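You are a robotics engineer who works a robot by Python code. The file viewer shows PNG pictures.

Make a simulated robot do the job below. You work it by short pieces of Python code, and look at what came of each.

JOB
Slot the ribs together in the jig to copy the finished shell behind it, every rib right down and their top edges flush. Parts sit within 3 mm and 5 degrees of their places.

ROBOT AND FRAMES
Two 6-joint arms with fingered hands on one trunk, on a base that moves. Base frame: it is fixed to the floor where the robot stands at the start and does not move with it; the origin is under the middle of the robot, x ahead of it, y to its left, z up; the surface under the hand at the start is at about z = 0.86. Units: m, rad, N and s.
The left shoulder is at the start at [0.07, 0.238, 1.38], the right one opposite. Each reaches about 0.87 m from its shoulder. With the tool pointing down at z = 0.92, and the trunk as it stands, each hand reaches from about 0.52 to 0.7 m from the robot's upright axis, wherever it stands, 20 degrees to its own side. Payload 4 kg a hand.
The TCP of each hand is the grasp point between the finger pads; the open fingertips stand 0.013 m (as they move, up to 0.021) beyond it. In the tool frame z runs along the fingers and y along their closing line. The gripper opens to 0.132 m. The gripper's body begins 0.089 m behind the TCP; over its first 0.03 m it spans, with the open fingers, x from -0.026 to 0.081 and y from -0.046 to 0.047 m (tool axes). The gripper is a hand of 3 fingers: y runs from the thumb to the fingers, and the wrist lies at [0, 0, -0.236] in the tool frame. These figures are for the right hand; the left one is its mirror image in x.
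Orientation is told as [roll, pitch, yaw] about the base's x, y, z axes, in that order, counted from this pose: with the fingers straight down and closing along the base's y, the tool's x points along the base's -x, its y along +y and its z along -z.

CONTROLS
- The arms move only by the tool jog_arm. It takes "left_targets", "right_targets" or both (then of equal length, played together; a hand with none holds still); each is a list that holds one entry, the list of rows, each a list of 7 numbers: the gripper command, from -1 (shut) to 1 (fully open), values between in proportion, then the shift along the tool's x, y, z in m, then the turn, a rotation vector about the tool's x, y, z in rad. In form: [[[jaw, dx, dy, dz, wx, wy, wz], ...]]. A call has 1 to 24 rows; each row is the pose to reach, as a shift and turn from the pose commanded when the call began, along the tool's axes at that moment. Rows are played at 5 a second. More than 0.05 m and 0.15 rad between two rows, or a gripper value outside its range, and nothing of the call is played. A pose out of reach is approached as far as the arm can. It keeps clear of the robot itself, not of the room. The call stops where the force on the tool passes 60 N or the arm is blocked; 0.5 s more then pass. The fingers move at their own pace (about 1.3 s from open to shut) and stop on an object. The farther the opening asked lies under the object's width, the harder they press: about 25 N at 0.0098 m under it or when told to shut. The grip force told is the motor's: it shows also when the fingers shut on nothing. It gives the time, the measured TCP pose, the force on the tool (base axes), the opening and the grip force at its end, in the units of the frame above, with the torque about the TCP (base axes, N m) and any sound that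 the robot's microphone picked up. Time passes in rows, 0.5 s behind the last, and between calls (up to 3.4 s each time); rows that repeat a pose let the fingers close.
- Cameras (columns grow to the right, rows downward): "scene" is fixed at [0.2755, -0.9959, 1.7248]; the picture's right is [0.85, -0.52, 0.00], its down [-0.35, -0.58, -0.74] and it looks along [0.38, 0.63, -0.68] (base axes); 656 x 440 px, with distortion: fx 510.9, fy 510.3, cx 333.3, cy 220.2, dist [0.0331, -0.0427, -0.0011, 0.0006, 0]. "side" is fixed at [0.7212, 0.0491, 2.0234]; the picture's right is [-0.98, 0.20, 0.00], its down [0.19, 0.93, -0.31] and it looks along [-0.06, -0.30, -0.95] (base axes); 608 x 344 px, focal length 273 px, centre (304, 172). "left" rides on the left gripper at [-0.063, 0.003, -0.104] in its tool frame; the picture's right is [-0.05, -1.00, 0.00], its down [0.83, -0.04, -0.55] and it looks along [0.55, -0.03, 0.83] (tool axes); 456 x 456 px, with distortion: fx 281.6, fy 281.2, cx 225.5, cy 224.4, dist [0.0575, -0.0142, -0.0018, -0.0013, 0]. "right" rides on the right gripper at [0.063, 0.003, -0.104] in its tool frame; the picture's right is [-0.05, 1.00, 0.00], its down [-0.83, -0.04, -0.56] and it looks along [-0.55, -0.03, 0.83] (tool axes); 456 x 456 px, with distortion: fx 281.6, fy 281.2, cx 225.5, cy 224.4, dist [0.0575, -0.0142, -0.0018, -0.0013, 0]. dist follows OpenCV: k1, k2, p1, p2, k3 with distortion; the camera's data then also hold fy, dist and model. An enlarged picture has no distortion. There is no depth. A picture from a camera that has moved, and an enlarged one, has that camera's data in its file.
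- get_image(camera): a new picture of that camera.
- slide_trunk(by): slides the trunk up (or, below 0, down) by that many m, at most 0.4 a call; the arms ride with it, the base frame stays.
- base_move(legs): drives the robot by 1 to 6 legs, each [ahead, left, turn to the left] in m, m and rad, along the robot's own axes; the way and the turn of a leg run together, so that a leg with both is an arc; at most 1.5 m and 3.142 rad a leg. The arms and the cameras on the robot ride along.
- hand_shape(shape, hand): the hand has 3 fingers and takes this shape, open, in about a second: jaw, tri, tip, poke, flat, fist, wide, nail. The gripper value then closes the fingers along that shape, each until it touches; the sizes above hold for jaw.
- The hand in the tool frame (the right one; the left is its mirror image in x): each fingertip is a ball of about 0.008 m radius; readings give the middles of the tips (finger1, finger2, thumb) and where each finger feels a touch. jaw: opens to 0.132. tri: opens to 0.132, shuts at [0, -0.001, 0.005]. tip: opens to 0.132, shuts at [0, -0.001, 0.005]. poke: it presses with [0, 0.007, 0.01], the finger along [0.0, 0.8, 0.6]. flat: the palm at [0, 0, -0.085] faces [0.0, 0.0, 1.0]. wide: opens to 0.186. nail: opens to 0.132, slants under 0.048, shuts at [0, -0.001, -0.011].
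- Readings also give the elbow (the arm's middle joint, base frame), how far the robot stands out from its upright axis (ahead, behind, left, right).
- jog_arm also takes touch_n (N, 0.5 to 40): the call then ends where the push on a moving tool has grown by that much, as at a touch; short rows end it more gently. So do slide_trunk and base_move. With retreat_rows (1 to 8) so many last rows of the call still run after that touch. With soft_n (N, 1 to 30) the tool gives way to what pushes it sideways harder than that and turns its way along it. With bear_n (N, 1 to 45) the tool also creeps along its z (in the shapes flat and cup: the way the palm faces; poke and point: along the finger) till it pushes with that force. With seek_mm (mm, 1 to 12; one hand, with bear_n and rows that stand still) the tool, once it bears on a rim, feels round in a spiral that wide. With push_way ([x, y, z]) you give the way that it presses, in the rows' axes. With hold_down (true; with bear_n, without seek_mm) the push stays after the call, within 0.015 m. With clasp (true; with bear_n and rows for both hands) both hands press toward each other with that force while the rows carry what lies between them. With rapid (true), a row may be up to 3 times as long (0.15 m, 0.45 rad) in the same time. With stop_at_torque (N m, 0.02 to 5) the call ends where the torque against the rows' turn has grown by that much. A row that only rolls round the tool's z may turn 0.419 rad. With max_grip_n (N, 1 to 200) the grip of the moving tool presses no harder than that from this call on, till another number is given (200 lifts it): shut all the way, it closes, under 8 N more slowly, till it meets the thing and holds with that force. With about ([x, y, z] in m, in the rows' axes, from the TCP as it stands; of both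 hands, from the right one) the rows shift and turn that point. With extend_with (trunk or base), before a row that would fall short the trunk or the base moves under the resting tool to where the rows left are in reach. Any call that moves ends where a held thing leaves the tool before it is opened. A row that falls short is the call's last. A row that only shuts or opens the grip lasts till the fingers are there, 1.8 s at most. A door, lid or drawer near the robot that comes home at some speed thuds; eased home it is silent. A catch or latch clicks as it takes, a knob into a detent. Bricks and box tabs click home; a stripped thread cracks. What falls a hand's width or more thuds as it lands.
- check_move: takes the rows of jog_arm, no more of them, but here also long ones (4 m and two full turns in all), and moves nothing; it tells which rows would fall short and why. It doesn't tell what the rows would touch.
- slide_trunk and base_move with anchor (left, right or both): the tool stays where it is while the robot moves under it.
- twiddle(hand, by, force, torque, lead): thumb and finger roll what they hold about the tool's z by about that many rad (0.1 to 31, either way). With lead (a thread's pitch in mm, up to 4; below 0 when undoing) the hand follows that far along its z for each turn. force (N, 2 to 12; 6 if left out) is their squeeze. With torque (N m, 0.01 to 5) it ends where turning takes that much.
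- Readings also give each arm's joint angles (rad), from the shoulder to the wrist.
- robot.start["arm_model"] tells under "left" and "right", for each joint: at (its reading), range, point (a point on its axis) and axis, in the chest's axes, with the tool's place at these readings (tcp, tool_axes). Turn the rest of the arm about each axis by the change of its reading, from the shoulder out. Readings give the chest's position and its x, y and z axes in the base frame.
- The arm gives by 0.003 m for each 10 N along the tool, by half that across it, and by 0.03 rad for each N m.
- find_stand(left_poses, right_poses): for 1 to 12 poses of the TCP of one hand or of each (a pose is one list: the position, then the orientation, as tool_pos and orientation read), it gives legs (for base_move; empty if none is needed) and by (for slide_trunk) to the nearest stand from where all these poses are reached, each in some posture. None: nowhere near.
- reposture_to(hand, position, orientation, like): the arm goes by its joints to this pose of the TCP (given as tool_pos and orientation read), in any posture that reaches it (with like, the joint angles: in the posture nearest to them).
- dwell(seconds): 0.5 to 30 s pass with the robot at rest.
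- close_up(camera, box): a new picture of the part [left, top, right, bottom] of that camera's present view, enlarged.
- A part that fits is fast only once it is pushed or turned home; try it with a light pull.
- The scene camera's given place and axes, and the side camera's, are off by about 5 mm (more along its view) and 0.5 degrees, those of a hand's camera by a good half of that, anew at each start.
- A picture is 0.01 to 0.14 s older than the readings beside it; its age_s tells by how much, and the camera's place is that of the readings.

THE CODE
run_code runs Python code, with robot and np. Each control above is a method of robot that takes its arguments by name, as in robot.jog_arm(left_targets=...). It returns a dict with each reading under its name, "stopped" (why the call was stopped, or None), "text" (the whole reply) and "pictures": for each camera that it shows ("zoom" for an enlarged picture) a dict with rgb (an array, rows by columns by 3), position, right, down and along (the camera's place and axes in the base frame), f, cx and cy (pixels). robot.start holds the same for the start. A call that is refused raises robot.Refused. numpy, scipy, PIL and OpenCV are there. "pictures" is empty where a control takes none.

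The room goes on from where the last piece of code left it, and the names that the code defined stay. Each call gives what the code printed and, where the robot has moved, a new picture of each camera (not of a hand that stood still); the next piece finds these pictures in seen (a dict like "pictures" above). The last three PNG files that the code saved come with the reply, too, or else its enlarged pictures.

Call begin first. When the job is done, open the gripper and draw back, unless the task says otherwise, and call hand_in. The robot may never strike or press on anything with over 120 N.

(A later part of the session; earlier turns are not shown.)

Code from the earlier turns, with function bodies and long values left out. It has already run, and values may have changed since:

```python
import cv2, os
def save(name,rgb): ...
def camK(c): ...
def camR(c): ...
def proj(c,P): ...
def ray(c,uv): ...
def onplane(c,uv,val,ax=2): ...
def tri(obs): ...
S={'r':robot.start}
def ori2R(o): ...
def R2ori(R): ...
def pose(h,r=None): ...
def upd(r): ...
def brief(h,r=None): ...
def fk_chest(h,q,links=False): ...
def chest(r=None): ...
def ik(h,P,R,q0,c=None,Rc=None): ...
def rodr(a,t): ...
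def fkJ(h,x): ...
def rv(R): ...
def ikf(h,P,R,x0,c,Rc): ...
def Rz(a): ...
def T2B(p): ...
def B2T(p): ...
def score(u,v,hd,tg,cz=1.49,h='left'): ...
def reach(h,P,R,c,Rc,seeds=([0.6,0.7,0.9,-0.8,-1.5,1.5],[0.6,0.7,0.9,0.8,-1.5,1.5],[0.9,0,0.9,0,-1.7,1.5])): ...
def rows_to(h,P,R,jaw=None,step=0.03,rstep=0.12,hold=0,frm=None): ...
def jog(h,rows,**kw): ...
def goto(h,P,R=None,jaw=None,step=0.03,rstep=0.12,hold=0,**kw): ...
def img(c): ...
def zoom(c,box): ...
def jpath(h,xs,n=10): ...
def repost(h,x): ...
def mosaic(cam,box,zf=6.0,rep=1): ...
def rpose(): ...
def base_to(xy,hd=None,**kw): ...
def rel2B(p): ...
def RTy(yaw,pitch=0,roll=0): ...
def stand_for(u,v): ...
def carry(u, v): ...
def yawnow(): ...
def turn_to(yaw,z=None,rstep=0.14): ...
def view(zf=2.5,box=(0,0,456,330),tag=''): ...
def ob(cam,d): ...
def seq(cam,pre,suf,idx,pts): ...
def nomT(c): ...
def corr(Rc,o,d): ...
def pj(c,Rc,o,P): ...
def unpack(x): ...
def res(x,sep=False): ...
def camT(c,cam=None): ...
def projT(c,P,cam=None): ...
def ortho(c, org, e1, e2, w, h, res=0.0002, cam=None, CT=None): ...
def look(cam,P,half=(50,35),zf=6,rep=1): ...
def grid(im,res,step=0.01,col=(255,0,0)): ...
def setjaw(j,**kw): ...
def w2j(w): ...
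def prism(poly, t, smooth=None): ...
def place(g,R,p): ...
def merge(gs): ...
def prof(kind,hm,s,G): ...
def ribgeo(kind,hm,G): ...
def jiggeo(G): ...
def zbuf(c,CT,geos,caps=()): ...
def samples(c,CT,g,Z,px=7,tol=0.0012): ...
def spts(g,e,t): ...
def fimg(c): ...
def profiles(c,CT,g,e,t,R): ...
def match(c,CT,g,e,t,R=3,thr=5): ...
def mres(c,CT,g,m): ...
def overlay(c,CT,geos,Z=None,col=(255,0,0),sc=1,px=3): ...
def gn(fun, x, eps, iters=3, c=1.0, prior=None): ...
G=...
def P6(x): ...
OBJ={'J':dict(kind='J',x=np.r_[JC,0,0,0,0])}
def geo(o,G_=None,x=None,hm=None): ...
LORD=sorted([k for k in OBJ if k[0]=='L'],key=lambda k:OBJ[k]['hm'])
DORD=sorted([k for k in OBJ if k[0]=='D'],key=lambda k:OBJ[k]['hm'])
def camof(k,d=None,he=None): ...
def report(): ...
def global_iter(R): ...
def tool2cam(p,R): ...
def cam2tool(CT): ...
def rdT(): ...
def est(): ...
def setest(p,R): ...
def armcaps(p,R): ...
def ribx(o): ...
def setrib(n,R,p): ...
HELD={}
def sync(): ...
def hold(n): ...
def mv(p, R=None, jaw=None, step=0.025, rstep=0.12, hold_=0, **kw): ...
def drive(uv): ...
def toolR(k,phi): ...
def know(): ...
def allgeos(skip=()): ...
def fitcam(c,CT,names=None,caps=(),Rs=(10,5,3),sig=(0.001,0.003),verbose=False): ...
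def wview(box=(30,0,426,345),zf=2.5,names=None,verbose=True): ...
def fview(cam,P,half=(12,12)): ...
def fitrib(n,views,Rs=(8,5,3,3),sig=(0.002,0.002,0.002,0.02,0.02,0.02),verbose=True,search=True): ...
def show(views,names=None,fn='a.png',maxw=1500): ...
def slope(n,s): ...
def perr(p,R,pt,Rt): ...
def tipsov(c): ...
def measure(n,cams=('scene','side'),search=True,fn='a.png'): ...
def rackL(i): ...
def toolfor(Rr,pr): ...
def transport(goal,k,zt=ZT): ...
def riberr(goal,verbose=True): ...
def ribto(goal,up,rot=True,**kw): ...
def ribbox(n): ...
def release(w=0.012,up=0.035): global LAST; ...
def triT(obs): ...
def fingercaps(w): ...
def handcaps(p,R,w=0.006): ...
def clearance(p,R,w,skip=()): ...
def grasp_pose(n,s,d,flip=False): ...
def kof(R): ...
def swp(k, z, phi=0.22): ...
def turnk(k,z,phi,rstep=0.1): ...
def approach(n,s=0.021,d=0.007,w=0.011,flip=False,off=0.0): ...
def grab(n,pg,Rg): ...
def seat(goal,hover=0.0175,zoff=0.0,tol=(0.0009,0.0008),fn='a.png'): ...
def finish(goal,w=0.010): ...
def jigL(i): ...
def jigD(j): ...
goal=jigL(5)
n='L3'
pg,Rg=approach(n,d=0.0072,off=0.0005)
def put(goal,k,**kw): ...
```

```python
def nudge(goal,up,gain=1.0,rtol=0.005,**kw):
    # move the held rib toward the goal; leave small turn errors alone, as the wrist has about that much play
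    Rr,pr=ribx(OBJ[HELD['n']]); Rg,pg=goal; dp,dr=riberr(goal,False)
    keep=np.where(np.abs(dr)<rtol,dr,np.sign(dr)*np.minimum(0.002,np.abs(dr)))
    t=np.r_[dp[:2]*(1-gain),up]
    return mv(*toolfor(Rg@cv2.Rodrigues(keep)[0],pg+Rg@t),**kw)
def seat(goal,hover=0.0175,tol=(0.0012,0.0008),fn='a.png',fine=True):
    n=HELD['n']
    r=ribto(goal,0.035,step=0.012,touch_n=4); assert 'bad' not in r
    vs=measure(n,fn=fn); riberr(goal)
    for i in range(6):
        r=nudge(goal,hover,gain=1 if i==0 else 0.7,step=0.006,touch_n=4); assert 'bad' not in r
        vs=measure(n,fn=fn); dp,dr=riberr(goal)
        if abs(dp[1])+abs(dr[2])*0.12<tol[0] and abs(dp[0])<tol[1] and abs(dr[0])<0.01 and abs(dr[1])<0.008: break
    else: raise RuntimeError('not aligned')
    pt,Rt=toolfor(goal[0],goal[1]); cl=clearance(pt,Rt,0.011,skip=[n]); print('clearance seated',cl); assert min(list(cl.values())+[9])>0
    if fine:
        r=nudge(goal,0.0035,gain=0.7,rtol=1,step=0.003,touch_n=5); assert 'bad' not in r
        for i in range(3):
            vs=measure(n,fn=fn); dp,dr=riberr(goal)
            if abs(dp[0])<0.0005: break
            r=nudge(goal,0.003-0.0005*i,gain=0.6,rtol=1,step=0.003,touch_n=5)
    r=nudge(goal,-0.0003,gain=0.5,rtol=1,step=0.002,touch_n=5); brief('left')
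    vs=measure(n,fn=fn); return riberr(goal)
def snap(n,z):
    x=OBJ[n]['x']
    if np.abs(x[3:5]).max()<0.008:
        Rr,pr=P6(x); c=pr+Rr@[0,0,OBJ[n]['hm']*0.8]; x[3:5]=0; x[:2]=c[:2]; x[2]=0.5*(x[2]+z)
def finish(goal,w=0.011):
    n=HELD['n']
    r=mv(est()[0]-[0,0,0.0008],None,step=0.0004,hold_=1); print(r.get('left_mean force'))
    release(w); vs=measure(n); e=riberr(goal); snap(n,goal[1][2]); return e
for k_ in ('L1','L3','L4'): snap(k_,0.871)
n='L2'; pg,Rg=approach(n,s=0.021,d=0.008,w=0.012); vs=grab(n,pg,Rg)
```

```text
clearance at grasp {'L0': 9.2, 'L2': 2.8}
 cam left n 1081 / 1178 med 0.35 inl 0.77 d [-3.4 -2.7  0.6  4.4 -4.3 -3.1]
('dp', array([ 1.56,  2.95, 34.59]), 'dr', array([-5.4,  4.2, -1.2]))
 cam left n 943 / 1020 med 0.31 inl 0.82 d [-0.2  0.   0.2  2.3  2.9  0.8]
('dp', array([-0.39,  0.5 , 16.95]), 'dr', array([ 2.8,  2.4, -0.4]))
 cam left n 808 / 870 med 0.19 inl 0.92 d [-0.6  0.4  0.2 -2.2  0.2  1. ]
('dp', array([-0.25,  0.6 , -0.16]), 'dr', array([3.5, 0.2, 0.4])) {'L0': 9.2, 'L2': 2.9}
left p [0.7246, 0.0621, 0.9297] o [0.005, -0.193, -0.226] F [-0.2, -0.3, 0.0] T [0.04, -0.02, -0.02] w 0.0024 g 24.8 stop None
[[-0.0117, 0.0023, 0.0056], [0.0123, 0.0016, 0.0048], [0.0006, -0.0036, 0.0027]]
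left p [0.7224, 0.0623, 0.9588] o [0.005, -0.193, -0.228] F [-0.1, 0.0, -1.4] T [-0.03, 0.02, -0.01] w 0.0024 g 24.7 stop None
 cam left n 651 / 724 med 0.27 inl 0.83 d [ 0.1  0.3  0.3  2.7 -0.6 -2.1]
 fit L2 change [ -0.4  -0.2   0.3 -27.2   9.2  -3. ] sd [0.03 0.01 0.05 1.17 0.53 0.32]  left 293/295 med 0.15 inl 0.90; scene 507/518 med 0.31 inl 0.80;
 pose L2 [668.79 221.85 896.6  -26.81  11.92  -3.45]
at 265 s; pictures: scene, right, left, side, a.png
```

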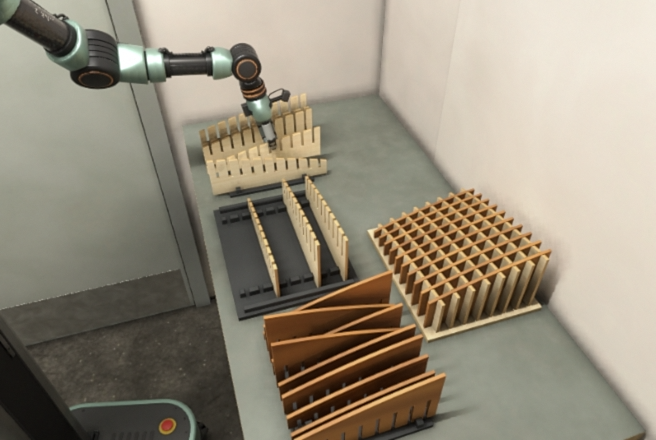

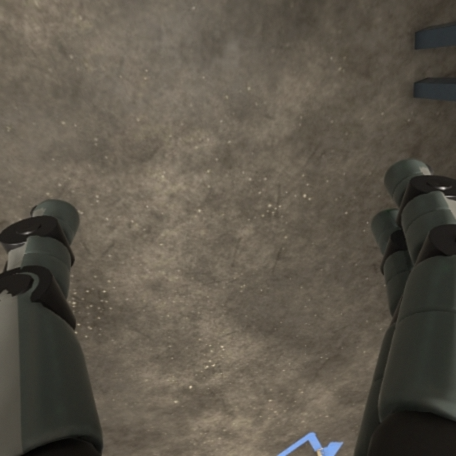

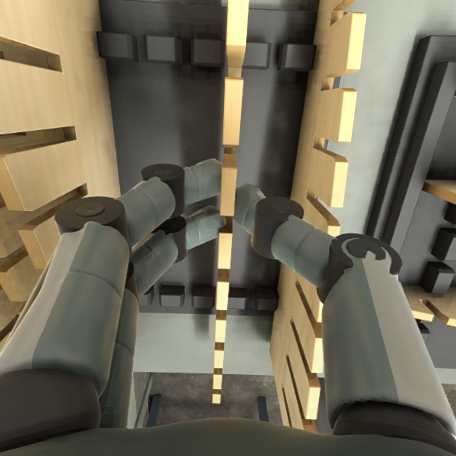

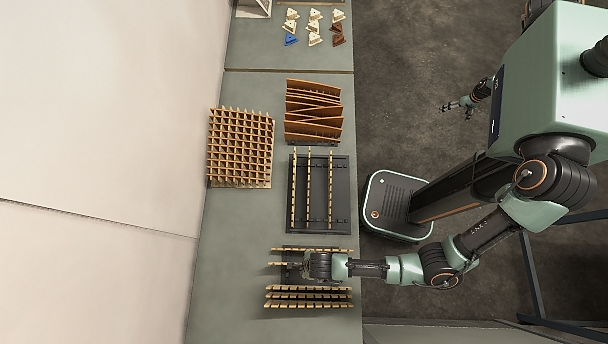

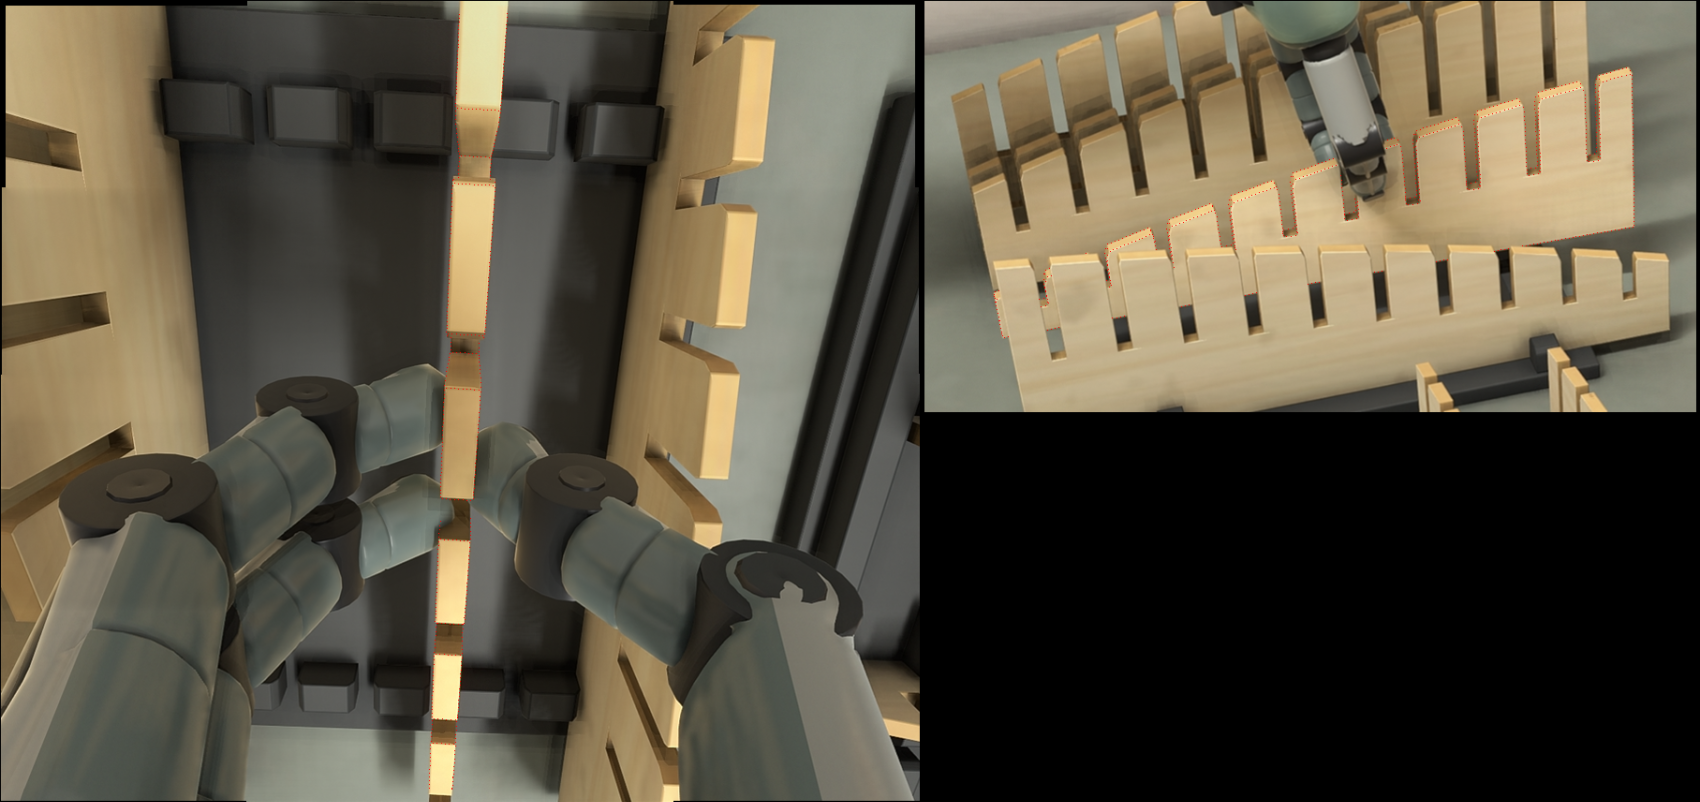

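```python
put(jigL(0),-1)
```

```text
cam left n 515 / 550 med 0.36 inl 0.77 d [ 0.8 -0.6 -0.8  4.9  2.6 -1.2]
 fit L2 change [ 0.2 -0.1  0.6 -8.  -4.1 -4.4] sd [0.03 0.01 0.07 0.52 0.78 0.2 ]  left 303/303 med 0.21 inl 0.86; scene 386/395 med 0.46 inl 0.70; side 157/157 med 0.36 inl 0.82;
 pose L2 [534.74 -71.35 907.33   0.93   6.3   -5.95]
 rib err along 0.45 lat -0.87 up 36.36 mm | lean -6.3 pitch 0.9 yaw -6.4 mrad
 cam left n 411 / 430 med 0.32 inl 0.80 d [-0.6 -0.5  0.2  7.  -3.2  2.3]
 fit L2 change [ 0.   0.  -0.   0.7  0.6  0.4] sd [0.03 0.01 0.07 0.51 0.79 0.2 ]  left 301/301 med 0.17 inl 0.86; scene 354/371 med 0.38 inl 0.81; side 155/157 med 0.30 inl 0.79;
 pose L2 [535.62 -69.99 888.56   8.31   3.76   2.37]
 rib err along -0.90 lat 0.01 up 17.58 mm | lean -3.8 pitch 8.3 yaw 1.9 mrad
 cam left n 421 / 438 med 0.33 inl 0.80 d [-0.  -0.1  0.  -3.7  2.6  1.6]
 fit L2 change [-0.  -0.   0.1 -0.3 -0.6 -0.3] sd [0.03 0.01 0.07 0.51 0.81 0.2 ]  left 304/304 med 0.20 inl 0.86; scene 370/381 med 0.35 inl 0.71; side 161/161 med 0.37 inl 0.71;
 pose L2 [536.18 -71.37 888.25  -2.14   0.92   2.43]
 rib err along 0.47 lat 0.57 up 17.28 mm | lean -0.9 pitch -2.1 yaw 2.0 mrad
clearance seated {}
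 cam left n 349 / 366 med 0.28 inl 0.82 d [ 0.  -0.4 -1.3 -1.5  2.1 -0.1]
 fit L2 change [ 0.   0.  -0.1 -1.8  1.8 -0.8] sd [0.03 0.01 0.07 0.53 0.79 0.2 ]  left 305/305 med 0.17 inl 0.89; scene 361/367 med 0.45 inl 0.74; side 150/150 med 0.30 inl 0.83;
 pose L2 [536.09 -72.08 875.4   -1.67   0.76   0.73]
 rib err along 1.19 lat 0.48 up 4.43 mm | lean -0.8 pitch -1.7 yaw 0.3 mrad
 cam left n 337 / 355 med 0.29 inl 0.84 d [-0.2  0.1  0.3 -0.1  0.  -0.1]
 fit L2 change [ 0.  -0.  -0.  -0.9 -2.2  1. ] sd [0.03 0.01 0.07 0.54 0.8  0.2 ]  left 296/296 med 0.15 inl 0.89; scene 361/365 med 0.41 inl 0.74; side 152/152 med 0.24 inl 0.82;
 pose L2 [535.91 -71.3  873.71  -3.95   1.74   1.64]
 rib err along 0.41 lat 0.30 up 2.73 mm | lean -1.7 pitch -3.9 yaw 1.2 mrad
left p [0.5021, -0.2096, 0.9322] o [0.044, -0.208, -1.795] F [-0.7, -0.7, 0.4] T [0.0, -0.01, 0.01] w 0.0022 g 24.8 stop None
 cam left n 318 / 340 med 0.36 inl 0.81 d [ 0.6  0.1 -0.7 -0.1  0.4 -0. ]
 fit L2 change [ 0.1 -0.   0.   7.   0.7 -3.1] sd [0.03 0.01 0.07 0.57 0.79 0.21]  left 301/301 med 0.20 inl 0.86; scene 348/353 med 0.48 inl 0.66; side 152/153 med 0.25 inl 0.85;
 pose L2 [535.69 -71.32 871.46  -3.32  -5.71  -1.62]
 rib err along 0.43 lat 0.08 up 0.48 mm | lean 5.7 pitch -3.3 yaw -2.1 mrad
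None
left p [0.5006, -0.2106, 0.9313] o [0.041, -0.206, -1.795] F [-1.0, 0.2, -0.3] T [0.02, -0.01, 0.0] w 0.0102 g 0.0 stop None
 cam left n 792 / 831 med 0.41 inl 0.71 d [ 1.   0.6 -0.3 -0.7  3.8  2.3]
 fit L2 change [-0.1  0.   0.6 -0.5  2.3  1. ] sd [0.04 0.01 0.08 0.59 0.64 0.21]  left 335/335 med 0.21 inl 0.89; scene 435/438 med 0.62 inl 0.53; side 166/168 med 0.18 inl 0.87;
 pose L2 [535.68 -71.12 871.33  -1.    -5.21  -0.62]
 rib err along 0.23 lat 0.07 up 0.36 mm | lean 5.2 pitch -1.0 yaw -1.1 mrad
at 294 s; pictures: scene, right, left, side, a.png
```

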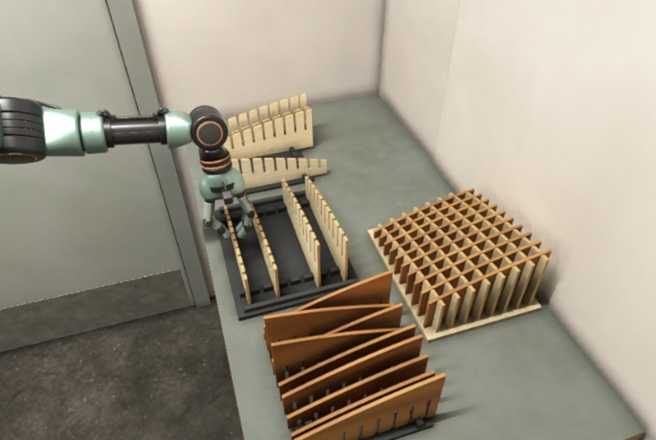

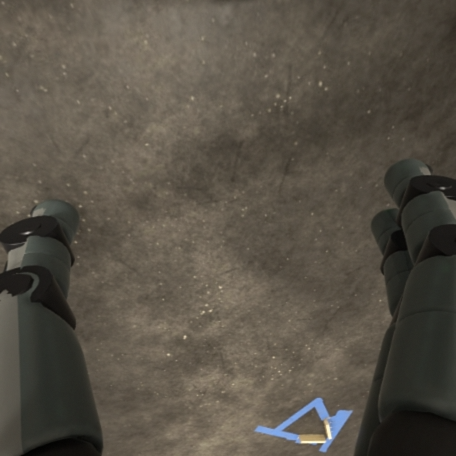

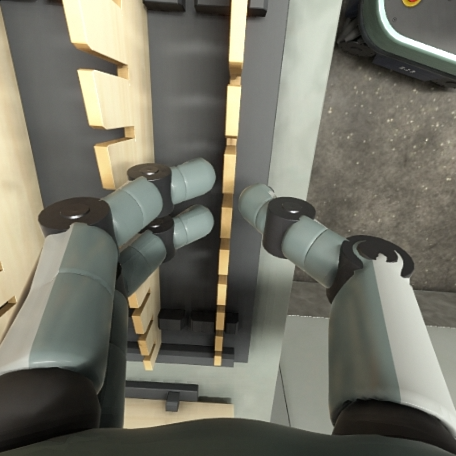

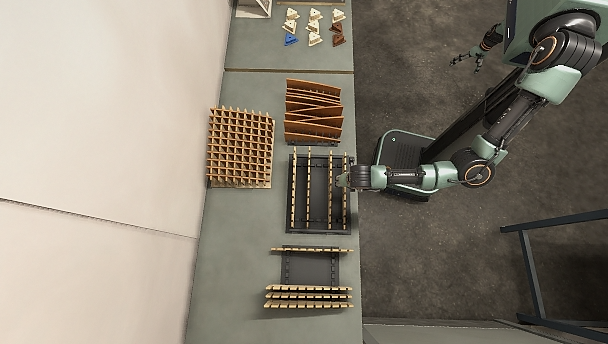

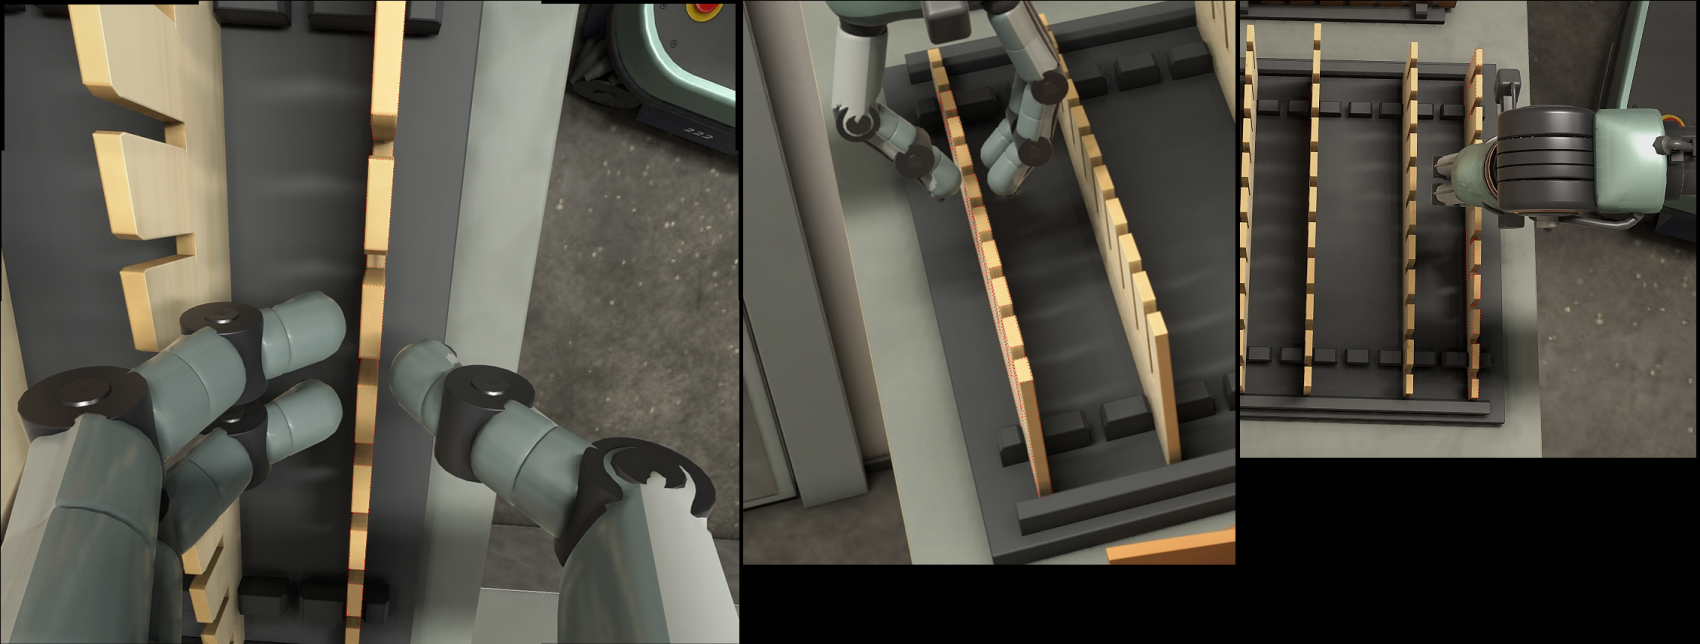

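```python
vs=[wview(names=['J'])]+[fview(k,np.vstack([geo(OBJ['J'])['V'],ribbox('L1')])) for k in ('scene','side')]
for c in vs[1:]:
    ct=fitcam(c,c['CT'],['J'],c['caps'],Rs=(4,3),sig=(0.00005,0.001),verbose=True)
for k_ in ('L2','L3','L4','L1'):
    fitrib(k_,vs,search=False,Rs=(4,3,3)); print(k_,(OBJ[k_]['x'][:6]*1000).round(2))
show(vs[1:2],None)
```

```text
cam left n 245 / 281 med 0.17 inl 0.90 d [-0.2  0.3  0.2 -1.1 -0.2 -0. ]
 cam scene n 1052 / 1156 med 0.29 inl 0.91 d [ 0.   0.   0.   0.  -0.  -0.4]
 cam side n 812 / 818 med 0.30 inl 0.80 d [-0.   0.  -0.   0.  -0.2 -0.2]
 fit L2 change [-0.2  0.  -0.   4.2 -0.4 -0. ] sd [0.04 0.01 0.08 0.59 0.63 0.21]  left 336/336 med 0.20 inl 0.91; scene 439/442 med 0.59 inl 0.54; side 166/166 med 0.21 inl 0.91;
L2 [535.71 -70.85 871.11  -0.37  -4.17  -0.65]
 fit L3 change [-0.3  0.2 -0.4  1.7  3.4  0.1] sd [0.02 0.02 0.06 0.43 0.75 0.21]  left 371/371 med 0.22 inl 0.80; scene 420/430 med 0.27 inl 0.85; side 263/263 med 0.19 inl 0.93;
L3 [595.8  -71.38 870.84   3.43  -1.65   3.64]
 fit L4 change [-0.   0.1  0.1  0.1 -0.4  0.2] sd [0.1  0.03 0.09 0.4  0.61 0.18]  left 20/20 med 0.34 inl 1.00; scene 704/717 med 0.28 inl 0.97; side 325/325 med 0.33 inl 0.89;
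L4 [685.81 -70.97 871.28  -0.38  -0.05  -1.71]
 fit L1 change [ 0.1 -0.1 -0.   0.4  0.2 -0.4] sd [0.09 0.03 0.1  0.45 0.58 0.2 ]  scene 677/686 med 0.26 inl 0.96; side 290/291 med 0.18 inl 0.89;
L1 [745.81 -70.42 871.08   0.2   -0.36  -1.87]
at 295 s; pictures: scene, side, a.png
```

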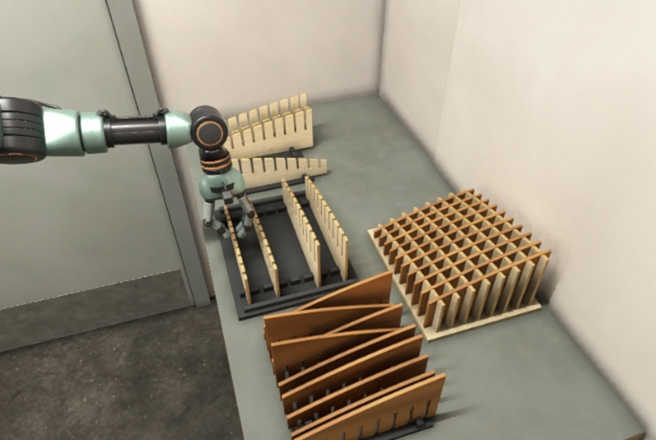

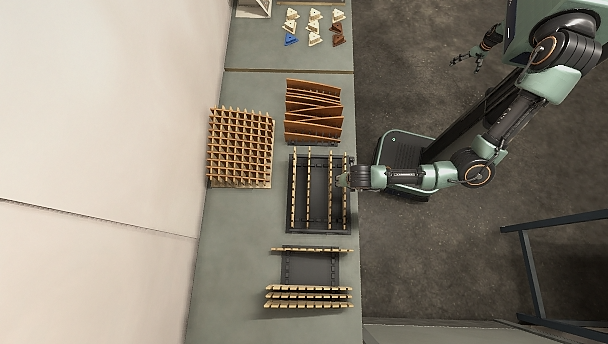

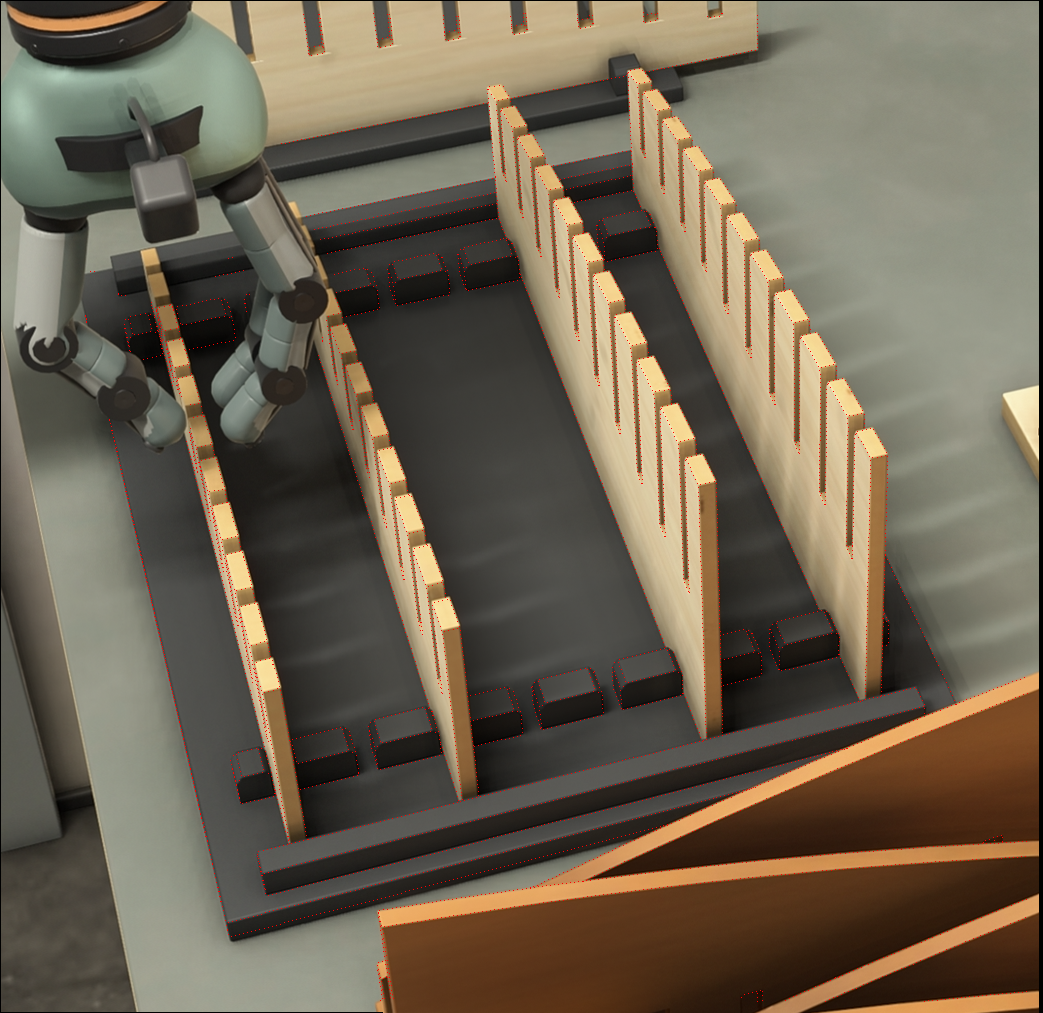

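```python
for k_ in ('L1','L2','L3','L4'): snap(k_,0.871)
n='L3'; pg,Rg=approach(n,s=0.021,d=0.008,w=0.012); vs=grab(n,pg,Rg)
put(jigL(1),-1)
```

```text
clearance at grasp {'L3': 2.8}
 cam left n 677 / 1421 med 0.47 inl 0.64 d [-1.7  1.3 -1.3 -1.3  3.8 -3. ]
('dp', array([ 2.11,  0.62, 37.61]), 'dr', array([-1.3, -2.4, -4.2]))
 cam left n 570 / 1238 med 0.22 inl 0.80 d [-0.3  1.  -0.3 -3.9  0.2  6.3]
('dp', array([ 0.37,  0.37, 17.5 ]), 'dr', array([-3.7, -2.8,  5.7]))
 cam left n 561 / 927 med 0.44 inl 0.62 d [ -0.4   0.9   1.2  -4.4 -15.7   4.2]
('dp', array([-1.56,  0.65, -0.9 ]), 'dr', array([-8.7,  9.8, 15.7])) {'L3': 0.6}
 cam left n 786 / 950 med 0.75 inl 0.48 d [ 0.7 -0.4 -0.3  1.3 -6.9 -8.5]
('dp', array([-1.94, -0.28,  0.09]), 'dr', array([-8. , 19.5, 10.4]))
left p [0.5547, -0.2233, 0.9432] o [0.003, -0.197, -1.788] F [0.7, -1.0, 0.0] T [-0.02, -0.05, -0.04] w 0.003 g 25.0 stop None
[[-0.0107, 0.0041, 0.0052], [0.0115, 0.004, 0.0051], [0.0001, -0.0015, 0.0034]]
left p [0.5533, -0.2243, 0.9716] o [0.003, -0.197, -1.788] F [-0.1, -0.6, -0.9] T [0.01, 0.03, 0.01] w 0.0029 g 25.1 stop None
 cam left n 806 / 856 med 0.34 inl 0.77 d [ 5.3 -1.6  0.1  5.3 19.2  2.4]
 fit L3 change [ -0.5  -1.4   1.5 -36.6  -3.7   2.3] sd [0.03 0.01 0.06 0.47 0.74 0.19]  left 300/301 med 0.13 inl 0.90; scene 435/445 med 0.23 inl 0.93;
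 pose L3 [590.17 -71.94 900.21   2.56  18.25   0.78]
 cam left n 755 / 814 med 0.21 inl 0.90 d [-3.4 -1.2  0.4 -0.2 -7.  -2.6]
 fit L3 change [-0.1 -0.2  0.  -1.7 -2.8 -1.1] sd [0.03 0.01 0.06 0.46 0.73 0.19]  left 301/301 med 0.15 inl 0.90; scene 433/437 med 0.39 inl 0.72; side 143/145 med 0.28 inl 0.93;
 pose L3 [567.4  -71.87 905.1   -3.48   9.1   -0.42]
 rib err along 0.99 lat 1.79 up 34.12 mm | lean -9.1 pitch -3.5 yaw -0.9 mrad
 cam left n 646 / 670 med 0.14 inl 0.87 d [-0.   0.8  0.3 -3.1 -0.6  0.2]
 fit L3 change [-0.  -0.   0.  -2.2  0.1 -0.3] sd [0.03 0.01 0.06 0.46 0.73 0.19]  left 301/301 med 0.13 inl 0.92; scene 427/427 med 0.35 inl 0.75; side 148/148 med 0.25 inl 0.91;
 pose L3 [565.35 -70.56 888.3   -6.54   4.55  -0.38]
 rib err along -0.32 lat -0.26 up 17.32 mm | lean -4.6 pitch -6.5 yaw -0.8 mrad
clearance seated {'L2': 1.6}
 cam left n 533 / 548 med 0.14 inl 0.88 d [-0.1 -1.2 -1.   1.4  1.4 -0.5]
 fit L3 change [ 0.3 -0.1  0.2  0.  35.6  4.4] sd [0.03 0.01 0.06 0.5  0.78 0.2 ]  left 300/301 med 0.13 inl 0.91; scene 386/389 med 0.38 inl 0.73; side 142/142 med 0.28 inl 0.90;
 pose L3 [565.82 -69.78 876.04  30.49   3.49   2.98]
 rib err along -1.10 lat 0.21 up 5.07 mm | lean -3.5 pitch 30.5 yaw 2.5 mrad
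 cam left n 503 / 519 med 0.13 inl 0.86 d [0.1 1.  1.9 0.4 0.1 0.2]
 fit L3 change [ -0.3  -0.   -0.2  -0.1 -34.7  -0.6] sd [0.03 0.01 0.06 0.51 0.76 0.21]  left 304/304 med 0.15 inl 0.90; scene 391/396 med 0.37 inl 0.71; side 141/141 med 0.27 inl 0.91;
 pose L3 [565.5  -70.91 871.72  -3.73   3.43   2.55]
 rib err along 0.03 lat -0.12 up 0.74 mm | lean -3.4 pitch -3.7 yaw 2.1 mrad
left p [0.5299, -0.2182, 0.9425] o [0.019, -0.201, -1.792] F [0.1, -0.7, -1.2] T [0.0, -0.02, 0.04] w 0.0033 g 25.4 stop None
 cam left n 507 / 519 med 0.14 inl 0.87 d [-0.2  0.4 -1.  -0.3  0.2 -0. ]
 fit L3 change [-0.   0.   0.  -0.3  0.1  1.2] sd [0.03 0.01 0.06 0.51 0.75 0.2 ]  left 300/300 med 0.15 inl 0.92; scene 393/398 med 0.40 inl 0.71; side 140/140 med 0.30 inl 0.91;
 pose L3 [565.7  -70.91 871.75  -3.92   3.6    3.67]
 rib err along 0.03 lat 0.09 up 0.77 mm | lean -3.6 pitch -3.9 yaw 3.2 mrad
None
left p [0.5282, -0.2189, 0.9413] o [0.019, -0.201, -1.792] F [-0.2, 0.3, 0.5] T [-0.05, -0.02, -0.03] w 0.0119 g 0.0 stop None
 cam left n 1045 / 1082 med 0.44 inl 0.67 d [-0.4  0.1  0.1 -1.  -6.  -1.6]
 fit L3 change [ 0.3 -0.1  0.2 -2.6  4.8 -2.3] sd [0.04 0.01 0.08 0.54 0.62 0.2 ]  left 340/340 med 0.20 inl 0.91; scene 481/486 med 0.78 inl 0.46; side 143/145 med 0.42 inl 0.76;
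 pose L3 [565.5  -70.89 871.24   0.88   6.25   1.37]
 rib err along 0.01 lat -0.11 up 0.26 mm | lean -6.3 pitch 0.9 yaw 0.9 mrad
at 335 s; pictures: scene, right, left, side, a.png
```

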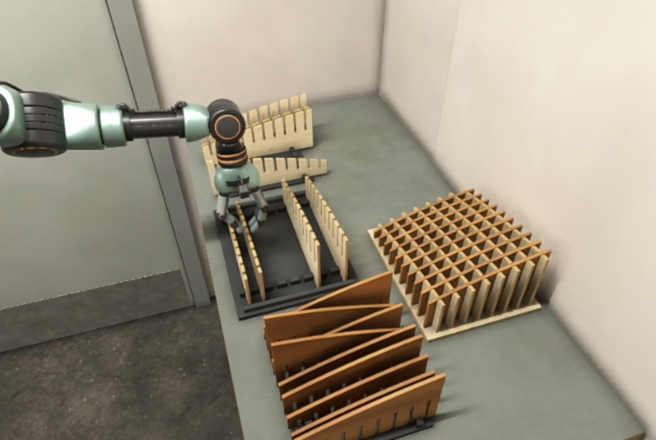

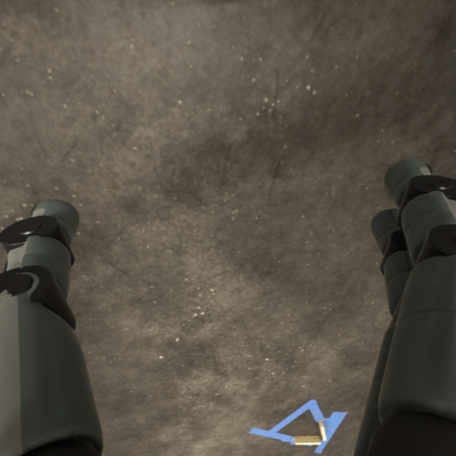

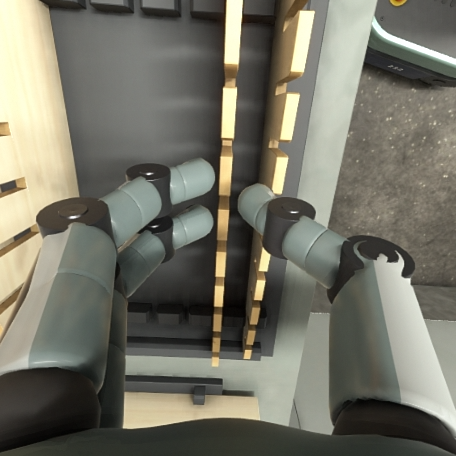

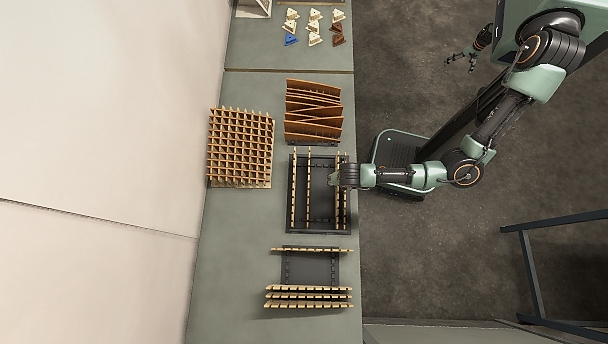

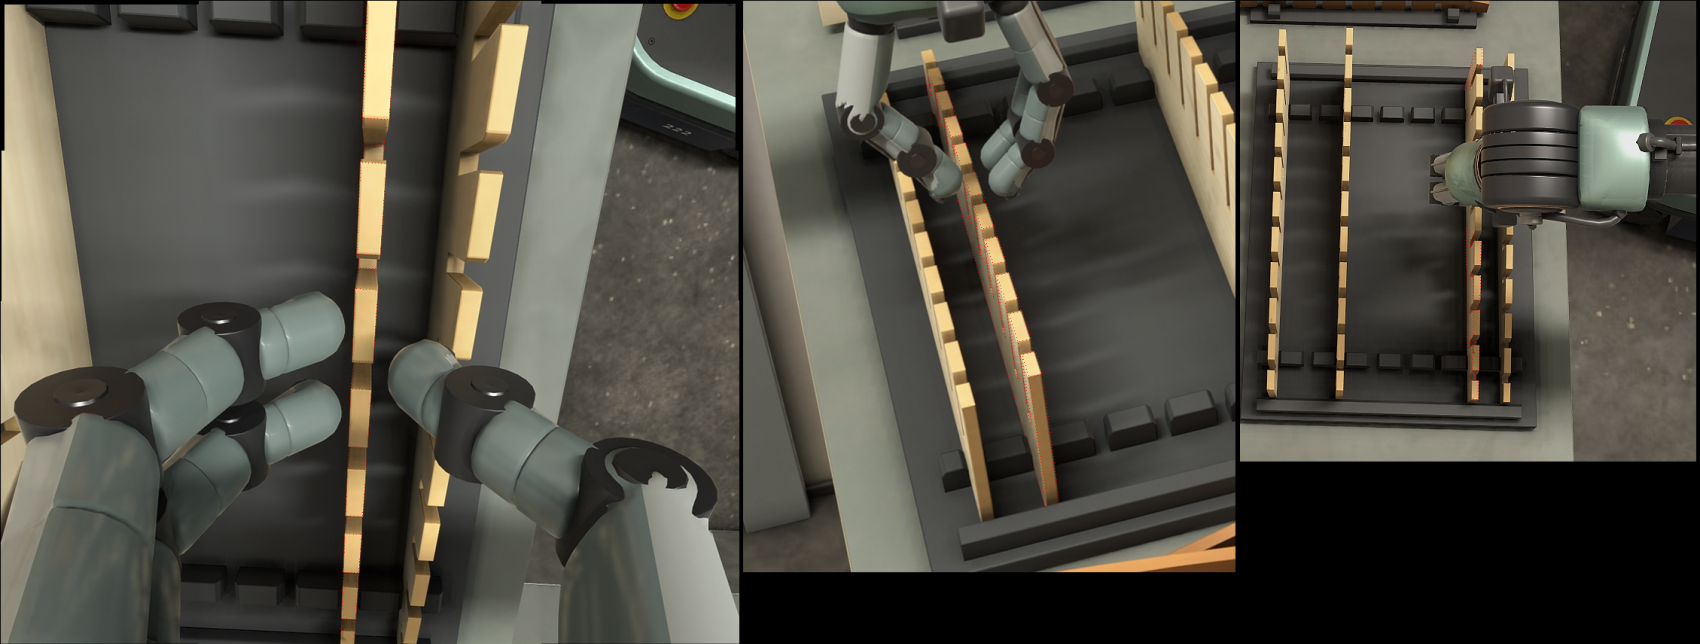

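```python
LIB4=r'''
def joint(views,free,Rs=(4,3),verbose=True,px=7,camsig=(0.001,0.003)):
    fn=list(free); wi=[i for i,c in enumerate(views) if c['cam']=='left']
    g0={n:ribgeo(OBJ[n]['kind'],OBJ[n]['hm'],G) for n in fn}; P0={n:ribx(OBJ[n]) for n in fn}; C0=[c['CT'] for c in views]
    fixed=allgeos(fn); x=np.zeros(6*(len(fn)+len(wi))); sig=np.concatenate([free[n] for n in fn]+[np.repeat(camsig,3)]*len(wi))*0.5
    def PO(n,d): Rr,pr=P0[n]; return Rr@cv2.Rodrigues(d[3:6].copy())[0],pr+Rr@d[:3]
    def state(x):
        gs=dict(fixed); gs.update({n:place(g0[n],*PO(n,x[6*j:6*j+6])) for j,n in enumerate(fn)}); cs=list(C0)
        for j,i in enumerate(wi): cs[i]=corr(*C0[i],x[6*(len(fn)+j):6*(len(fn)+j)+6])
        return gs,cs
    for R in Rs:
        gs,cs=state(x); M={}
        for i,c in enumerate(views):
            Z=zbuf(c,cs[i],gs.values(),c['caps'])
            for n,g in gs.items():
                if n not in free and i not in wi: continue
                m=match(c,cs[i],g,*samples(c,cs[i],g,Z,px=px),R=R)
                if m and len(m['t'])>2: M[i,n]=m
        off={};o=0
        for k,m in M.items(): off[k]=slice(o,o+len(m['t'])); o+=len(m['t'])
        r=np.zeros(o); J=np.zeros((o,len(x))); e=1e-6
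        for (i,n),m in M.items():
            c=views[i]; r0=mres(c,cs[i],gs[n],m); r[off[i,n]]=r0
            for a in range(6):
                if n in free:
                    j=fn.index(n); d=x[6*j:6*j+6].copy(); d[a]+=e; J[off[i,n],6*j+a]=(mres(c,cs[i],place(g0[n],*PO(n,d)),m)-r0)/e
                if i in wi:
                    j=len(fn)+wi.index(i); d=x[6*j:6*j+6].copy(); d[a]+=e; J[off[i,n],6*j+a]=(mres(c,corr(*C0[i],d),gs[n],m)-r0)/e
        dx=np.zeros(len(x))
        for it in range(5):
            w=1/(1+((r+J@dx)/max(0.6,R/5))**2); dx=-np.linalg.solve(J.T@(J*w[:,None])+np.diag(1/sig**2),J.T@(w*r)+x/sig**2)
        x+=dx; rr=np.abs(r+J@dx)
    gs,cs=state(x)
    for j,n in enumerate(fn): setrib(n,*PO(n,x[6*j:6*j+6]))
    for i in wi: views[i]['CT']=cs[i]
    if wi: setest(*cam2tool(cs[wi[-1]]))
    if HELD: hold(HELD['n'])
    q={}
    for i,c in enumerate(views):
        a=np.concatenate([rr[off[k]] for k in off if k[0]==i]+[np.zeros(1)]); q[c['cam']]=(len(a),round(float(np.median(a)),2),round(float(np.mean(a<0.7)),2))
    if verbose: print(' joint',q)
    return q
def fitcam(c,CT,names=None,caps=(),Rs=(10,5,3),sig=(0.001,0.003),verbose=False):
    gs=allgeos(); x=np.zeros(6); names=names or [n for n in gs if n!=HELD.get('n')]
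    for R in Rs:
        ct=corr(*CT,x); Z=zbuf(c,ct,gs.values(),caps); Ps=[];U=[];N=[];Wt=[];tot=0
        for n in names:
            m=match(c,ct,gs[n],*samples(c,ct,gs[n],Z,px=8),R=R)
            if m: Ps.append(spts(gs[n],m['e'],m['t'])); U.append(m['u']); N.append(m['n']); Wt.append(m['w']); tot+=m['N']
        Ps,U,N,Wt=np.vstack(Ps),np.vstack(U),np.vstack(N),np.concatenate(Wt)
        x,r,sd=gn(lambda x:((pj(c,*corr(*CT,x),Ps)-U)*N).sum(1)*Wt,x,1e-6,2,c=max(0.6,R/4),prior=lambda x:x/np.repeat(sig,3))
    c['q']=np.sum(np.abs(r)<0.7)/tot; c['msg']=' cam %s n %d/%d med %.2f q %.2f d %s'%(c['cam'],len(r),tot,np.median(np.abs(r)),c['q'],(x*1000).round(1))
    if verbose: print(c['msg'])
    return corr(*CT,x)
def wview(box=(30,0,426,345),zf=2.5,names=None,verbose=False,qmin=0.62):
    global BADV
    upd(robot.dwell(seconds=0.5))
    c=mosaic('left',box,zf); p,R=est(); w=S['r']['left_width']; best=None
    caps=handcaps(p,R,w)+[(p+R@[0,-0.03,-0.11],p+R@[0,0.03,-0.11],0.03)]
    starts=[(p,R,(10,5,3)),(p,R,(20,14,9,5,3)),(*rdT(),(20,14,9,5,3))]+[(p+R@np.array(d)*0.002,R,(14,9,5,3)) for d in ((1,0,0),(-1,0,0),(0,1,0),(0,-1,0),(0,0,1),(0,0,-1))]
    for p_,R_,Rs in starts:
        CT=fitcam(c,tool2cam(p_,R_),names,caps,Rs=Rs)
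        if best is None or c['q']>best[0]: best=(c['q'],CT,c['msg'])
        if best[0]>0.72: break
    c['CT']=best[1]; c['q']=best[0]
    if verbose or best[0]<0.72: print(best[2])
    if best[0]<qmin:
        BADV=c; show([c],None,'bad.png'); raise RuntimeError('poor hand-camera fit')
    setest(*cam2tool(c['CT'])); sync()
    p,R=est(); c['caps']=handcaps(p,R,w); return c
def injig(n): return n[0] in 'LD' and abs(OBJ[n]['x'][1]-OBJ['J']['x'][1])<0.16 and n!=HELD.get('n')
SG_FREE=np.array([0.002]*3+[0.02]*3); SG_PLACED=np.array([0.0001,0.0001,0.00003,0.001,0.0001,0.0005])
def measure(n,cams=('scene','side'),search=True,fn='a.png',verbose=False):
    c=wview(names=[k for k in OBJ if k!=n],qmin=0.55); vs=[c]+[fview(k,ribbox(n)) for k in cams]
    fitrib(n,vs,search=search,verbose=verbose)
    free={k:SG_PLACED for k in OBJ if injig(k) and abs(OBJ[n]['x'][1]-OBJ['J']['x'][1])<0.16}; free[n]=SG_FREE
    joint(vs,free,Rs=(3,))
    if fn: show(vs,[n],fn,maxw=1700)
    return vs
def survey(fn='a.png',wrist=True):
    names=[k for k in OBJ if injig(k)]
    vs=([wview(qmin=0.4)] if wrist else [])+[fview(k,np.vstack([geo(OBJ[q])['V'] for q in names]),half=(6,6)) for k in ('scene','side')]
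    joint(vs,{k:SG_FREE for k in names},Rs=(5,4,3,3))
    for k in names:
        i=(LORD if k[0]=='L' else DORD).index(k); 
        if k[0]=='L': i=int(np.round((OBJ[k]['x'][0]-OBJ['J']['x'][0])/0.03+3.5))
        Rg,pg=(jigL if k[0]=='L' else jigD)(i); Rr,pr=ribx(OBJ[k])
        print(' %s slot %d: along %.2f lat %.2f up %.2f | lean %.1f pitch %.1f yaw %.1f'%(k,i,*(Rg.T@(pr-pg)*1000),*(rv(Rg.T@Rr)*1000)))
    show(vs[-2:],names,fn,maxw=1800); return vs
'''
exec(LIB4)
vs=survey(); show(vs[:1],None,'b.png')
```

```text
joint {'left': (1188, 0.16, 0.9), 'scene': (1957, 0.31, 0.88), 'side': (737, 0.24, 0.92)}
 L1 slot 7: along -0.37 lat 0.20 up 0.09 | lean 0.3 pitch 0.1 yaw -2.4
 L2 slot 0: along -0.28 lat 0.02 up 0.26 | lean -1.9 pitch 0.9 yaw -1.5
 L3 slot 1: along 0.09 lat -0.06 up 0.19 | lean -1.8 pitch 0.5 yaw 0.1
 L4 slot 5: along 0.06 lat 0.18 up 0.15 | lean -0.4 pitch -0.4 yaw -2.0
at 335 s; pictures: scene, side, a.png, b.png
```

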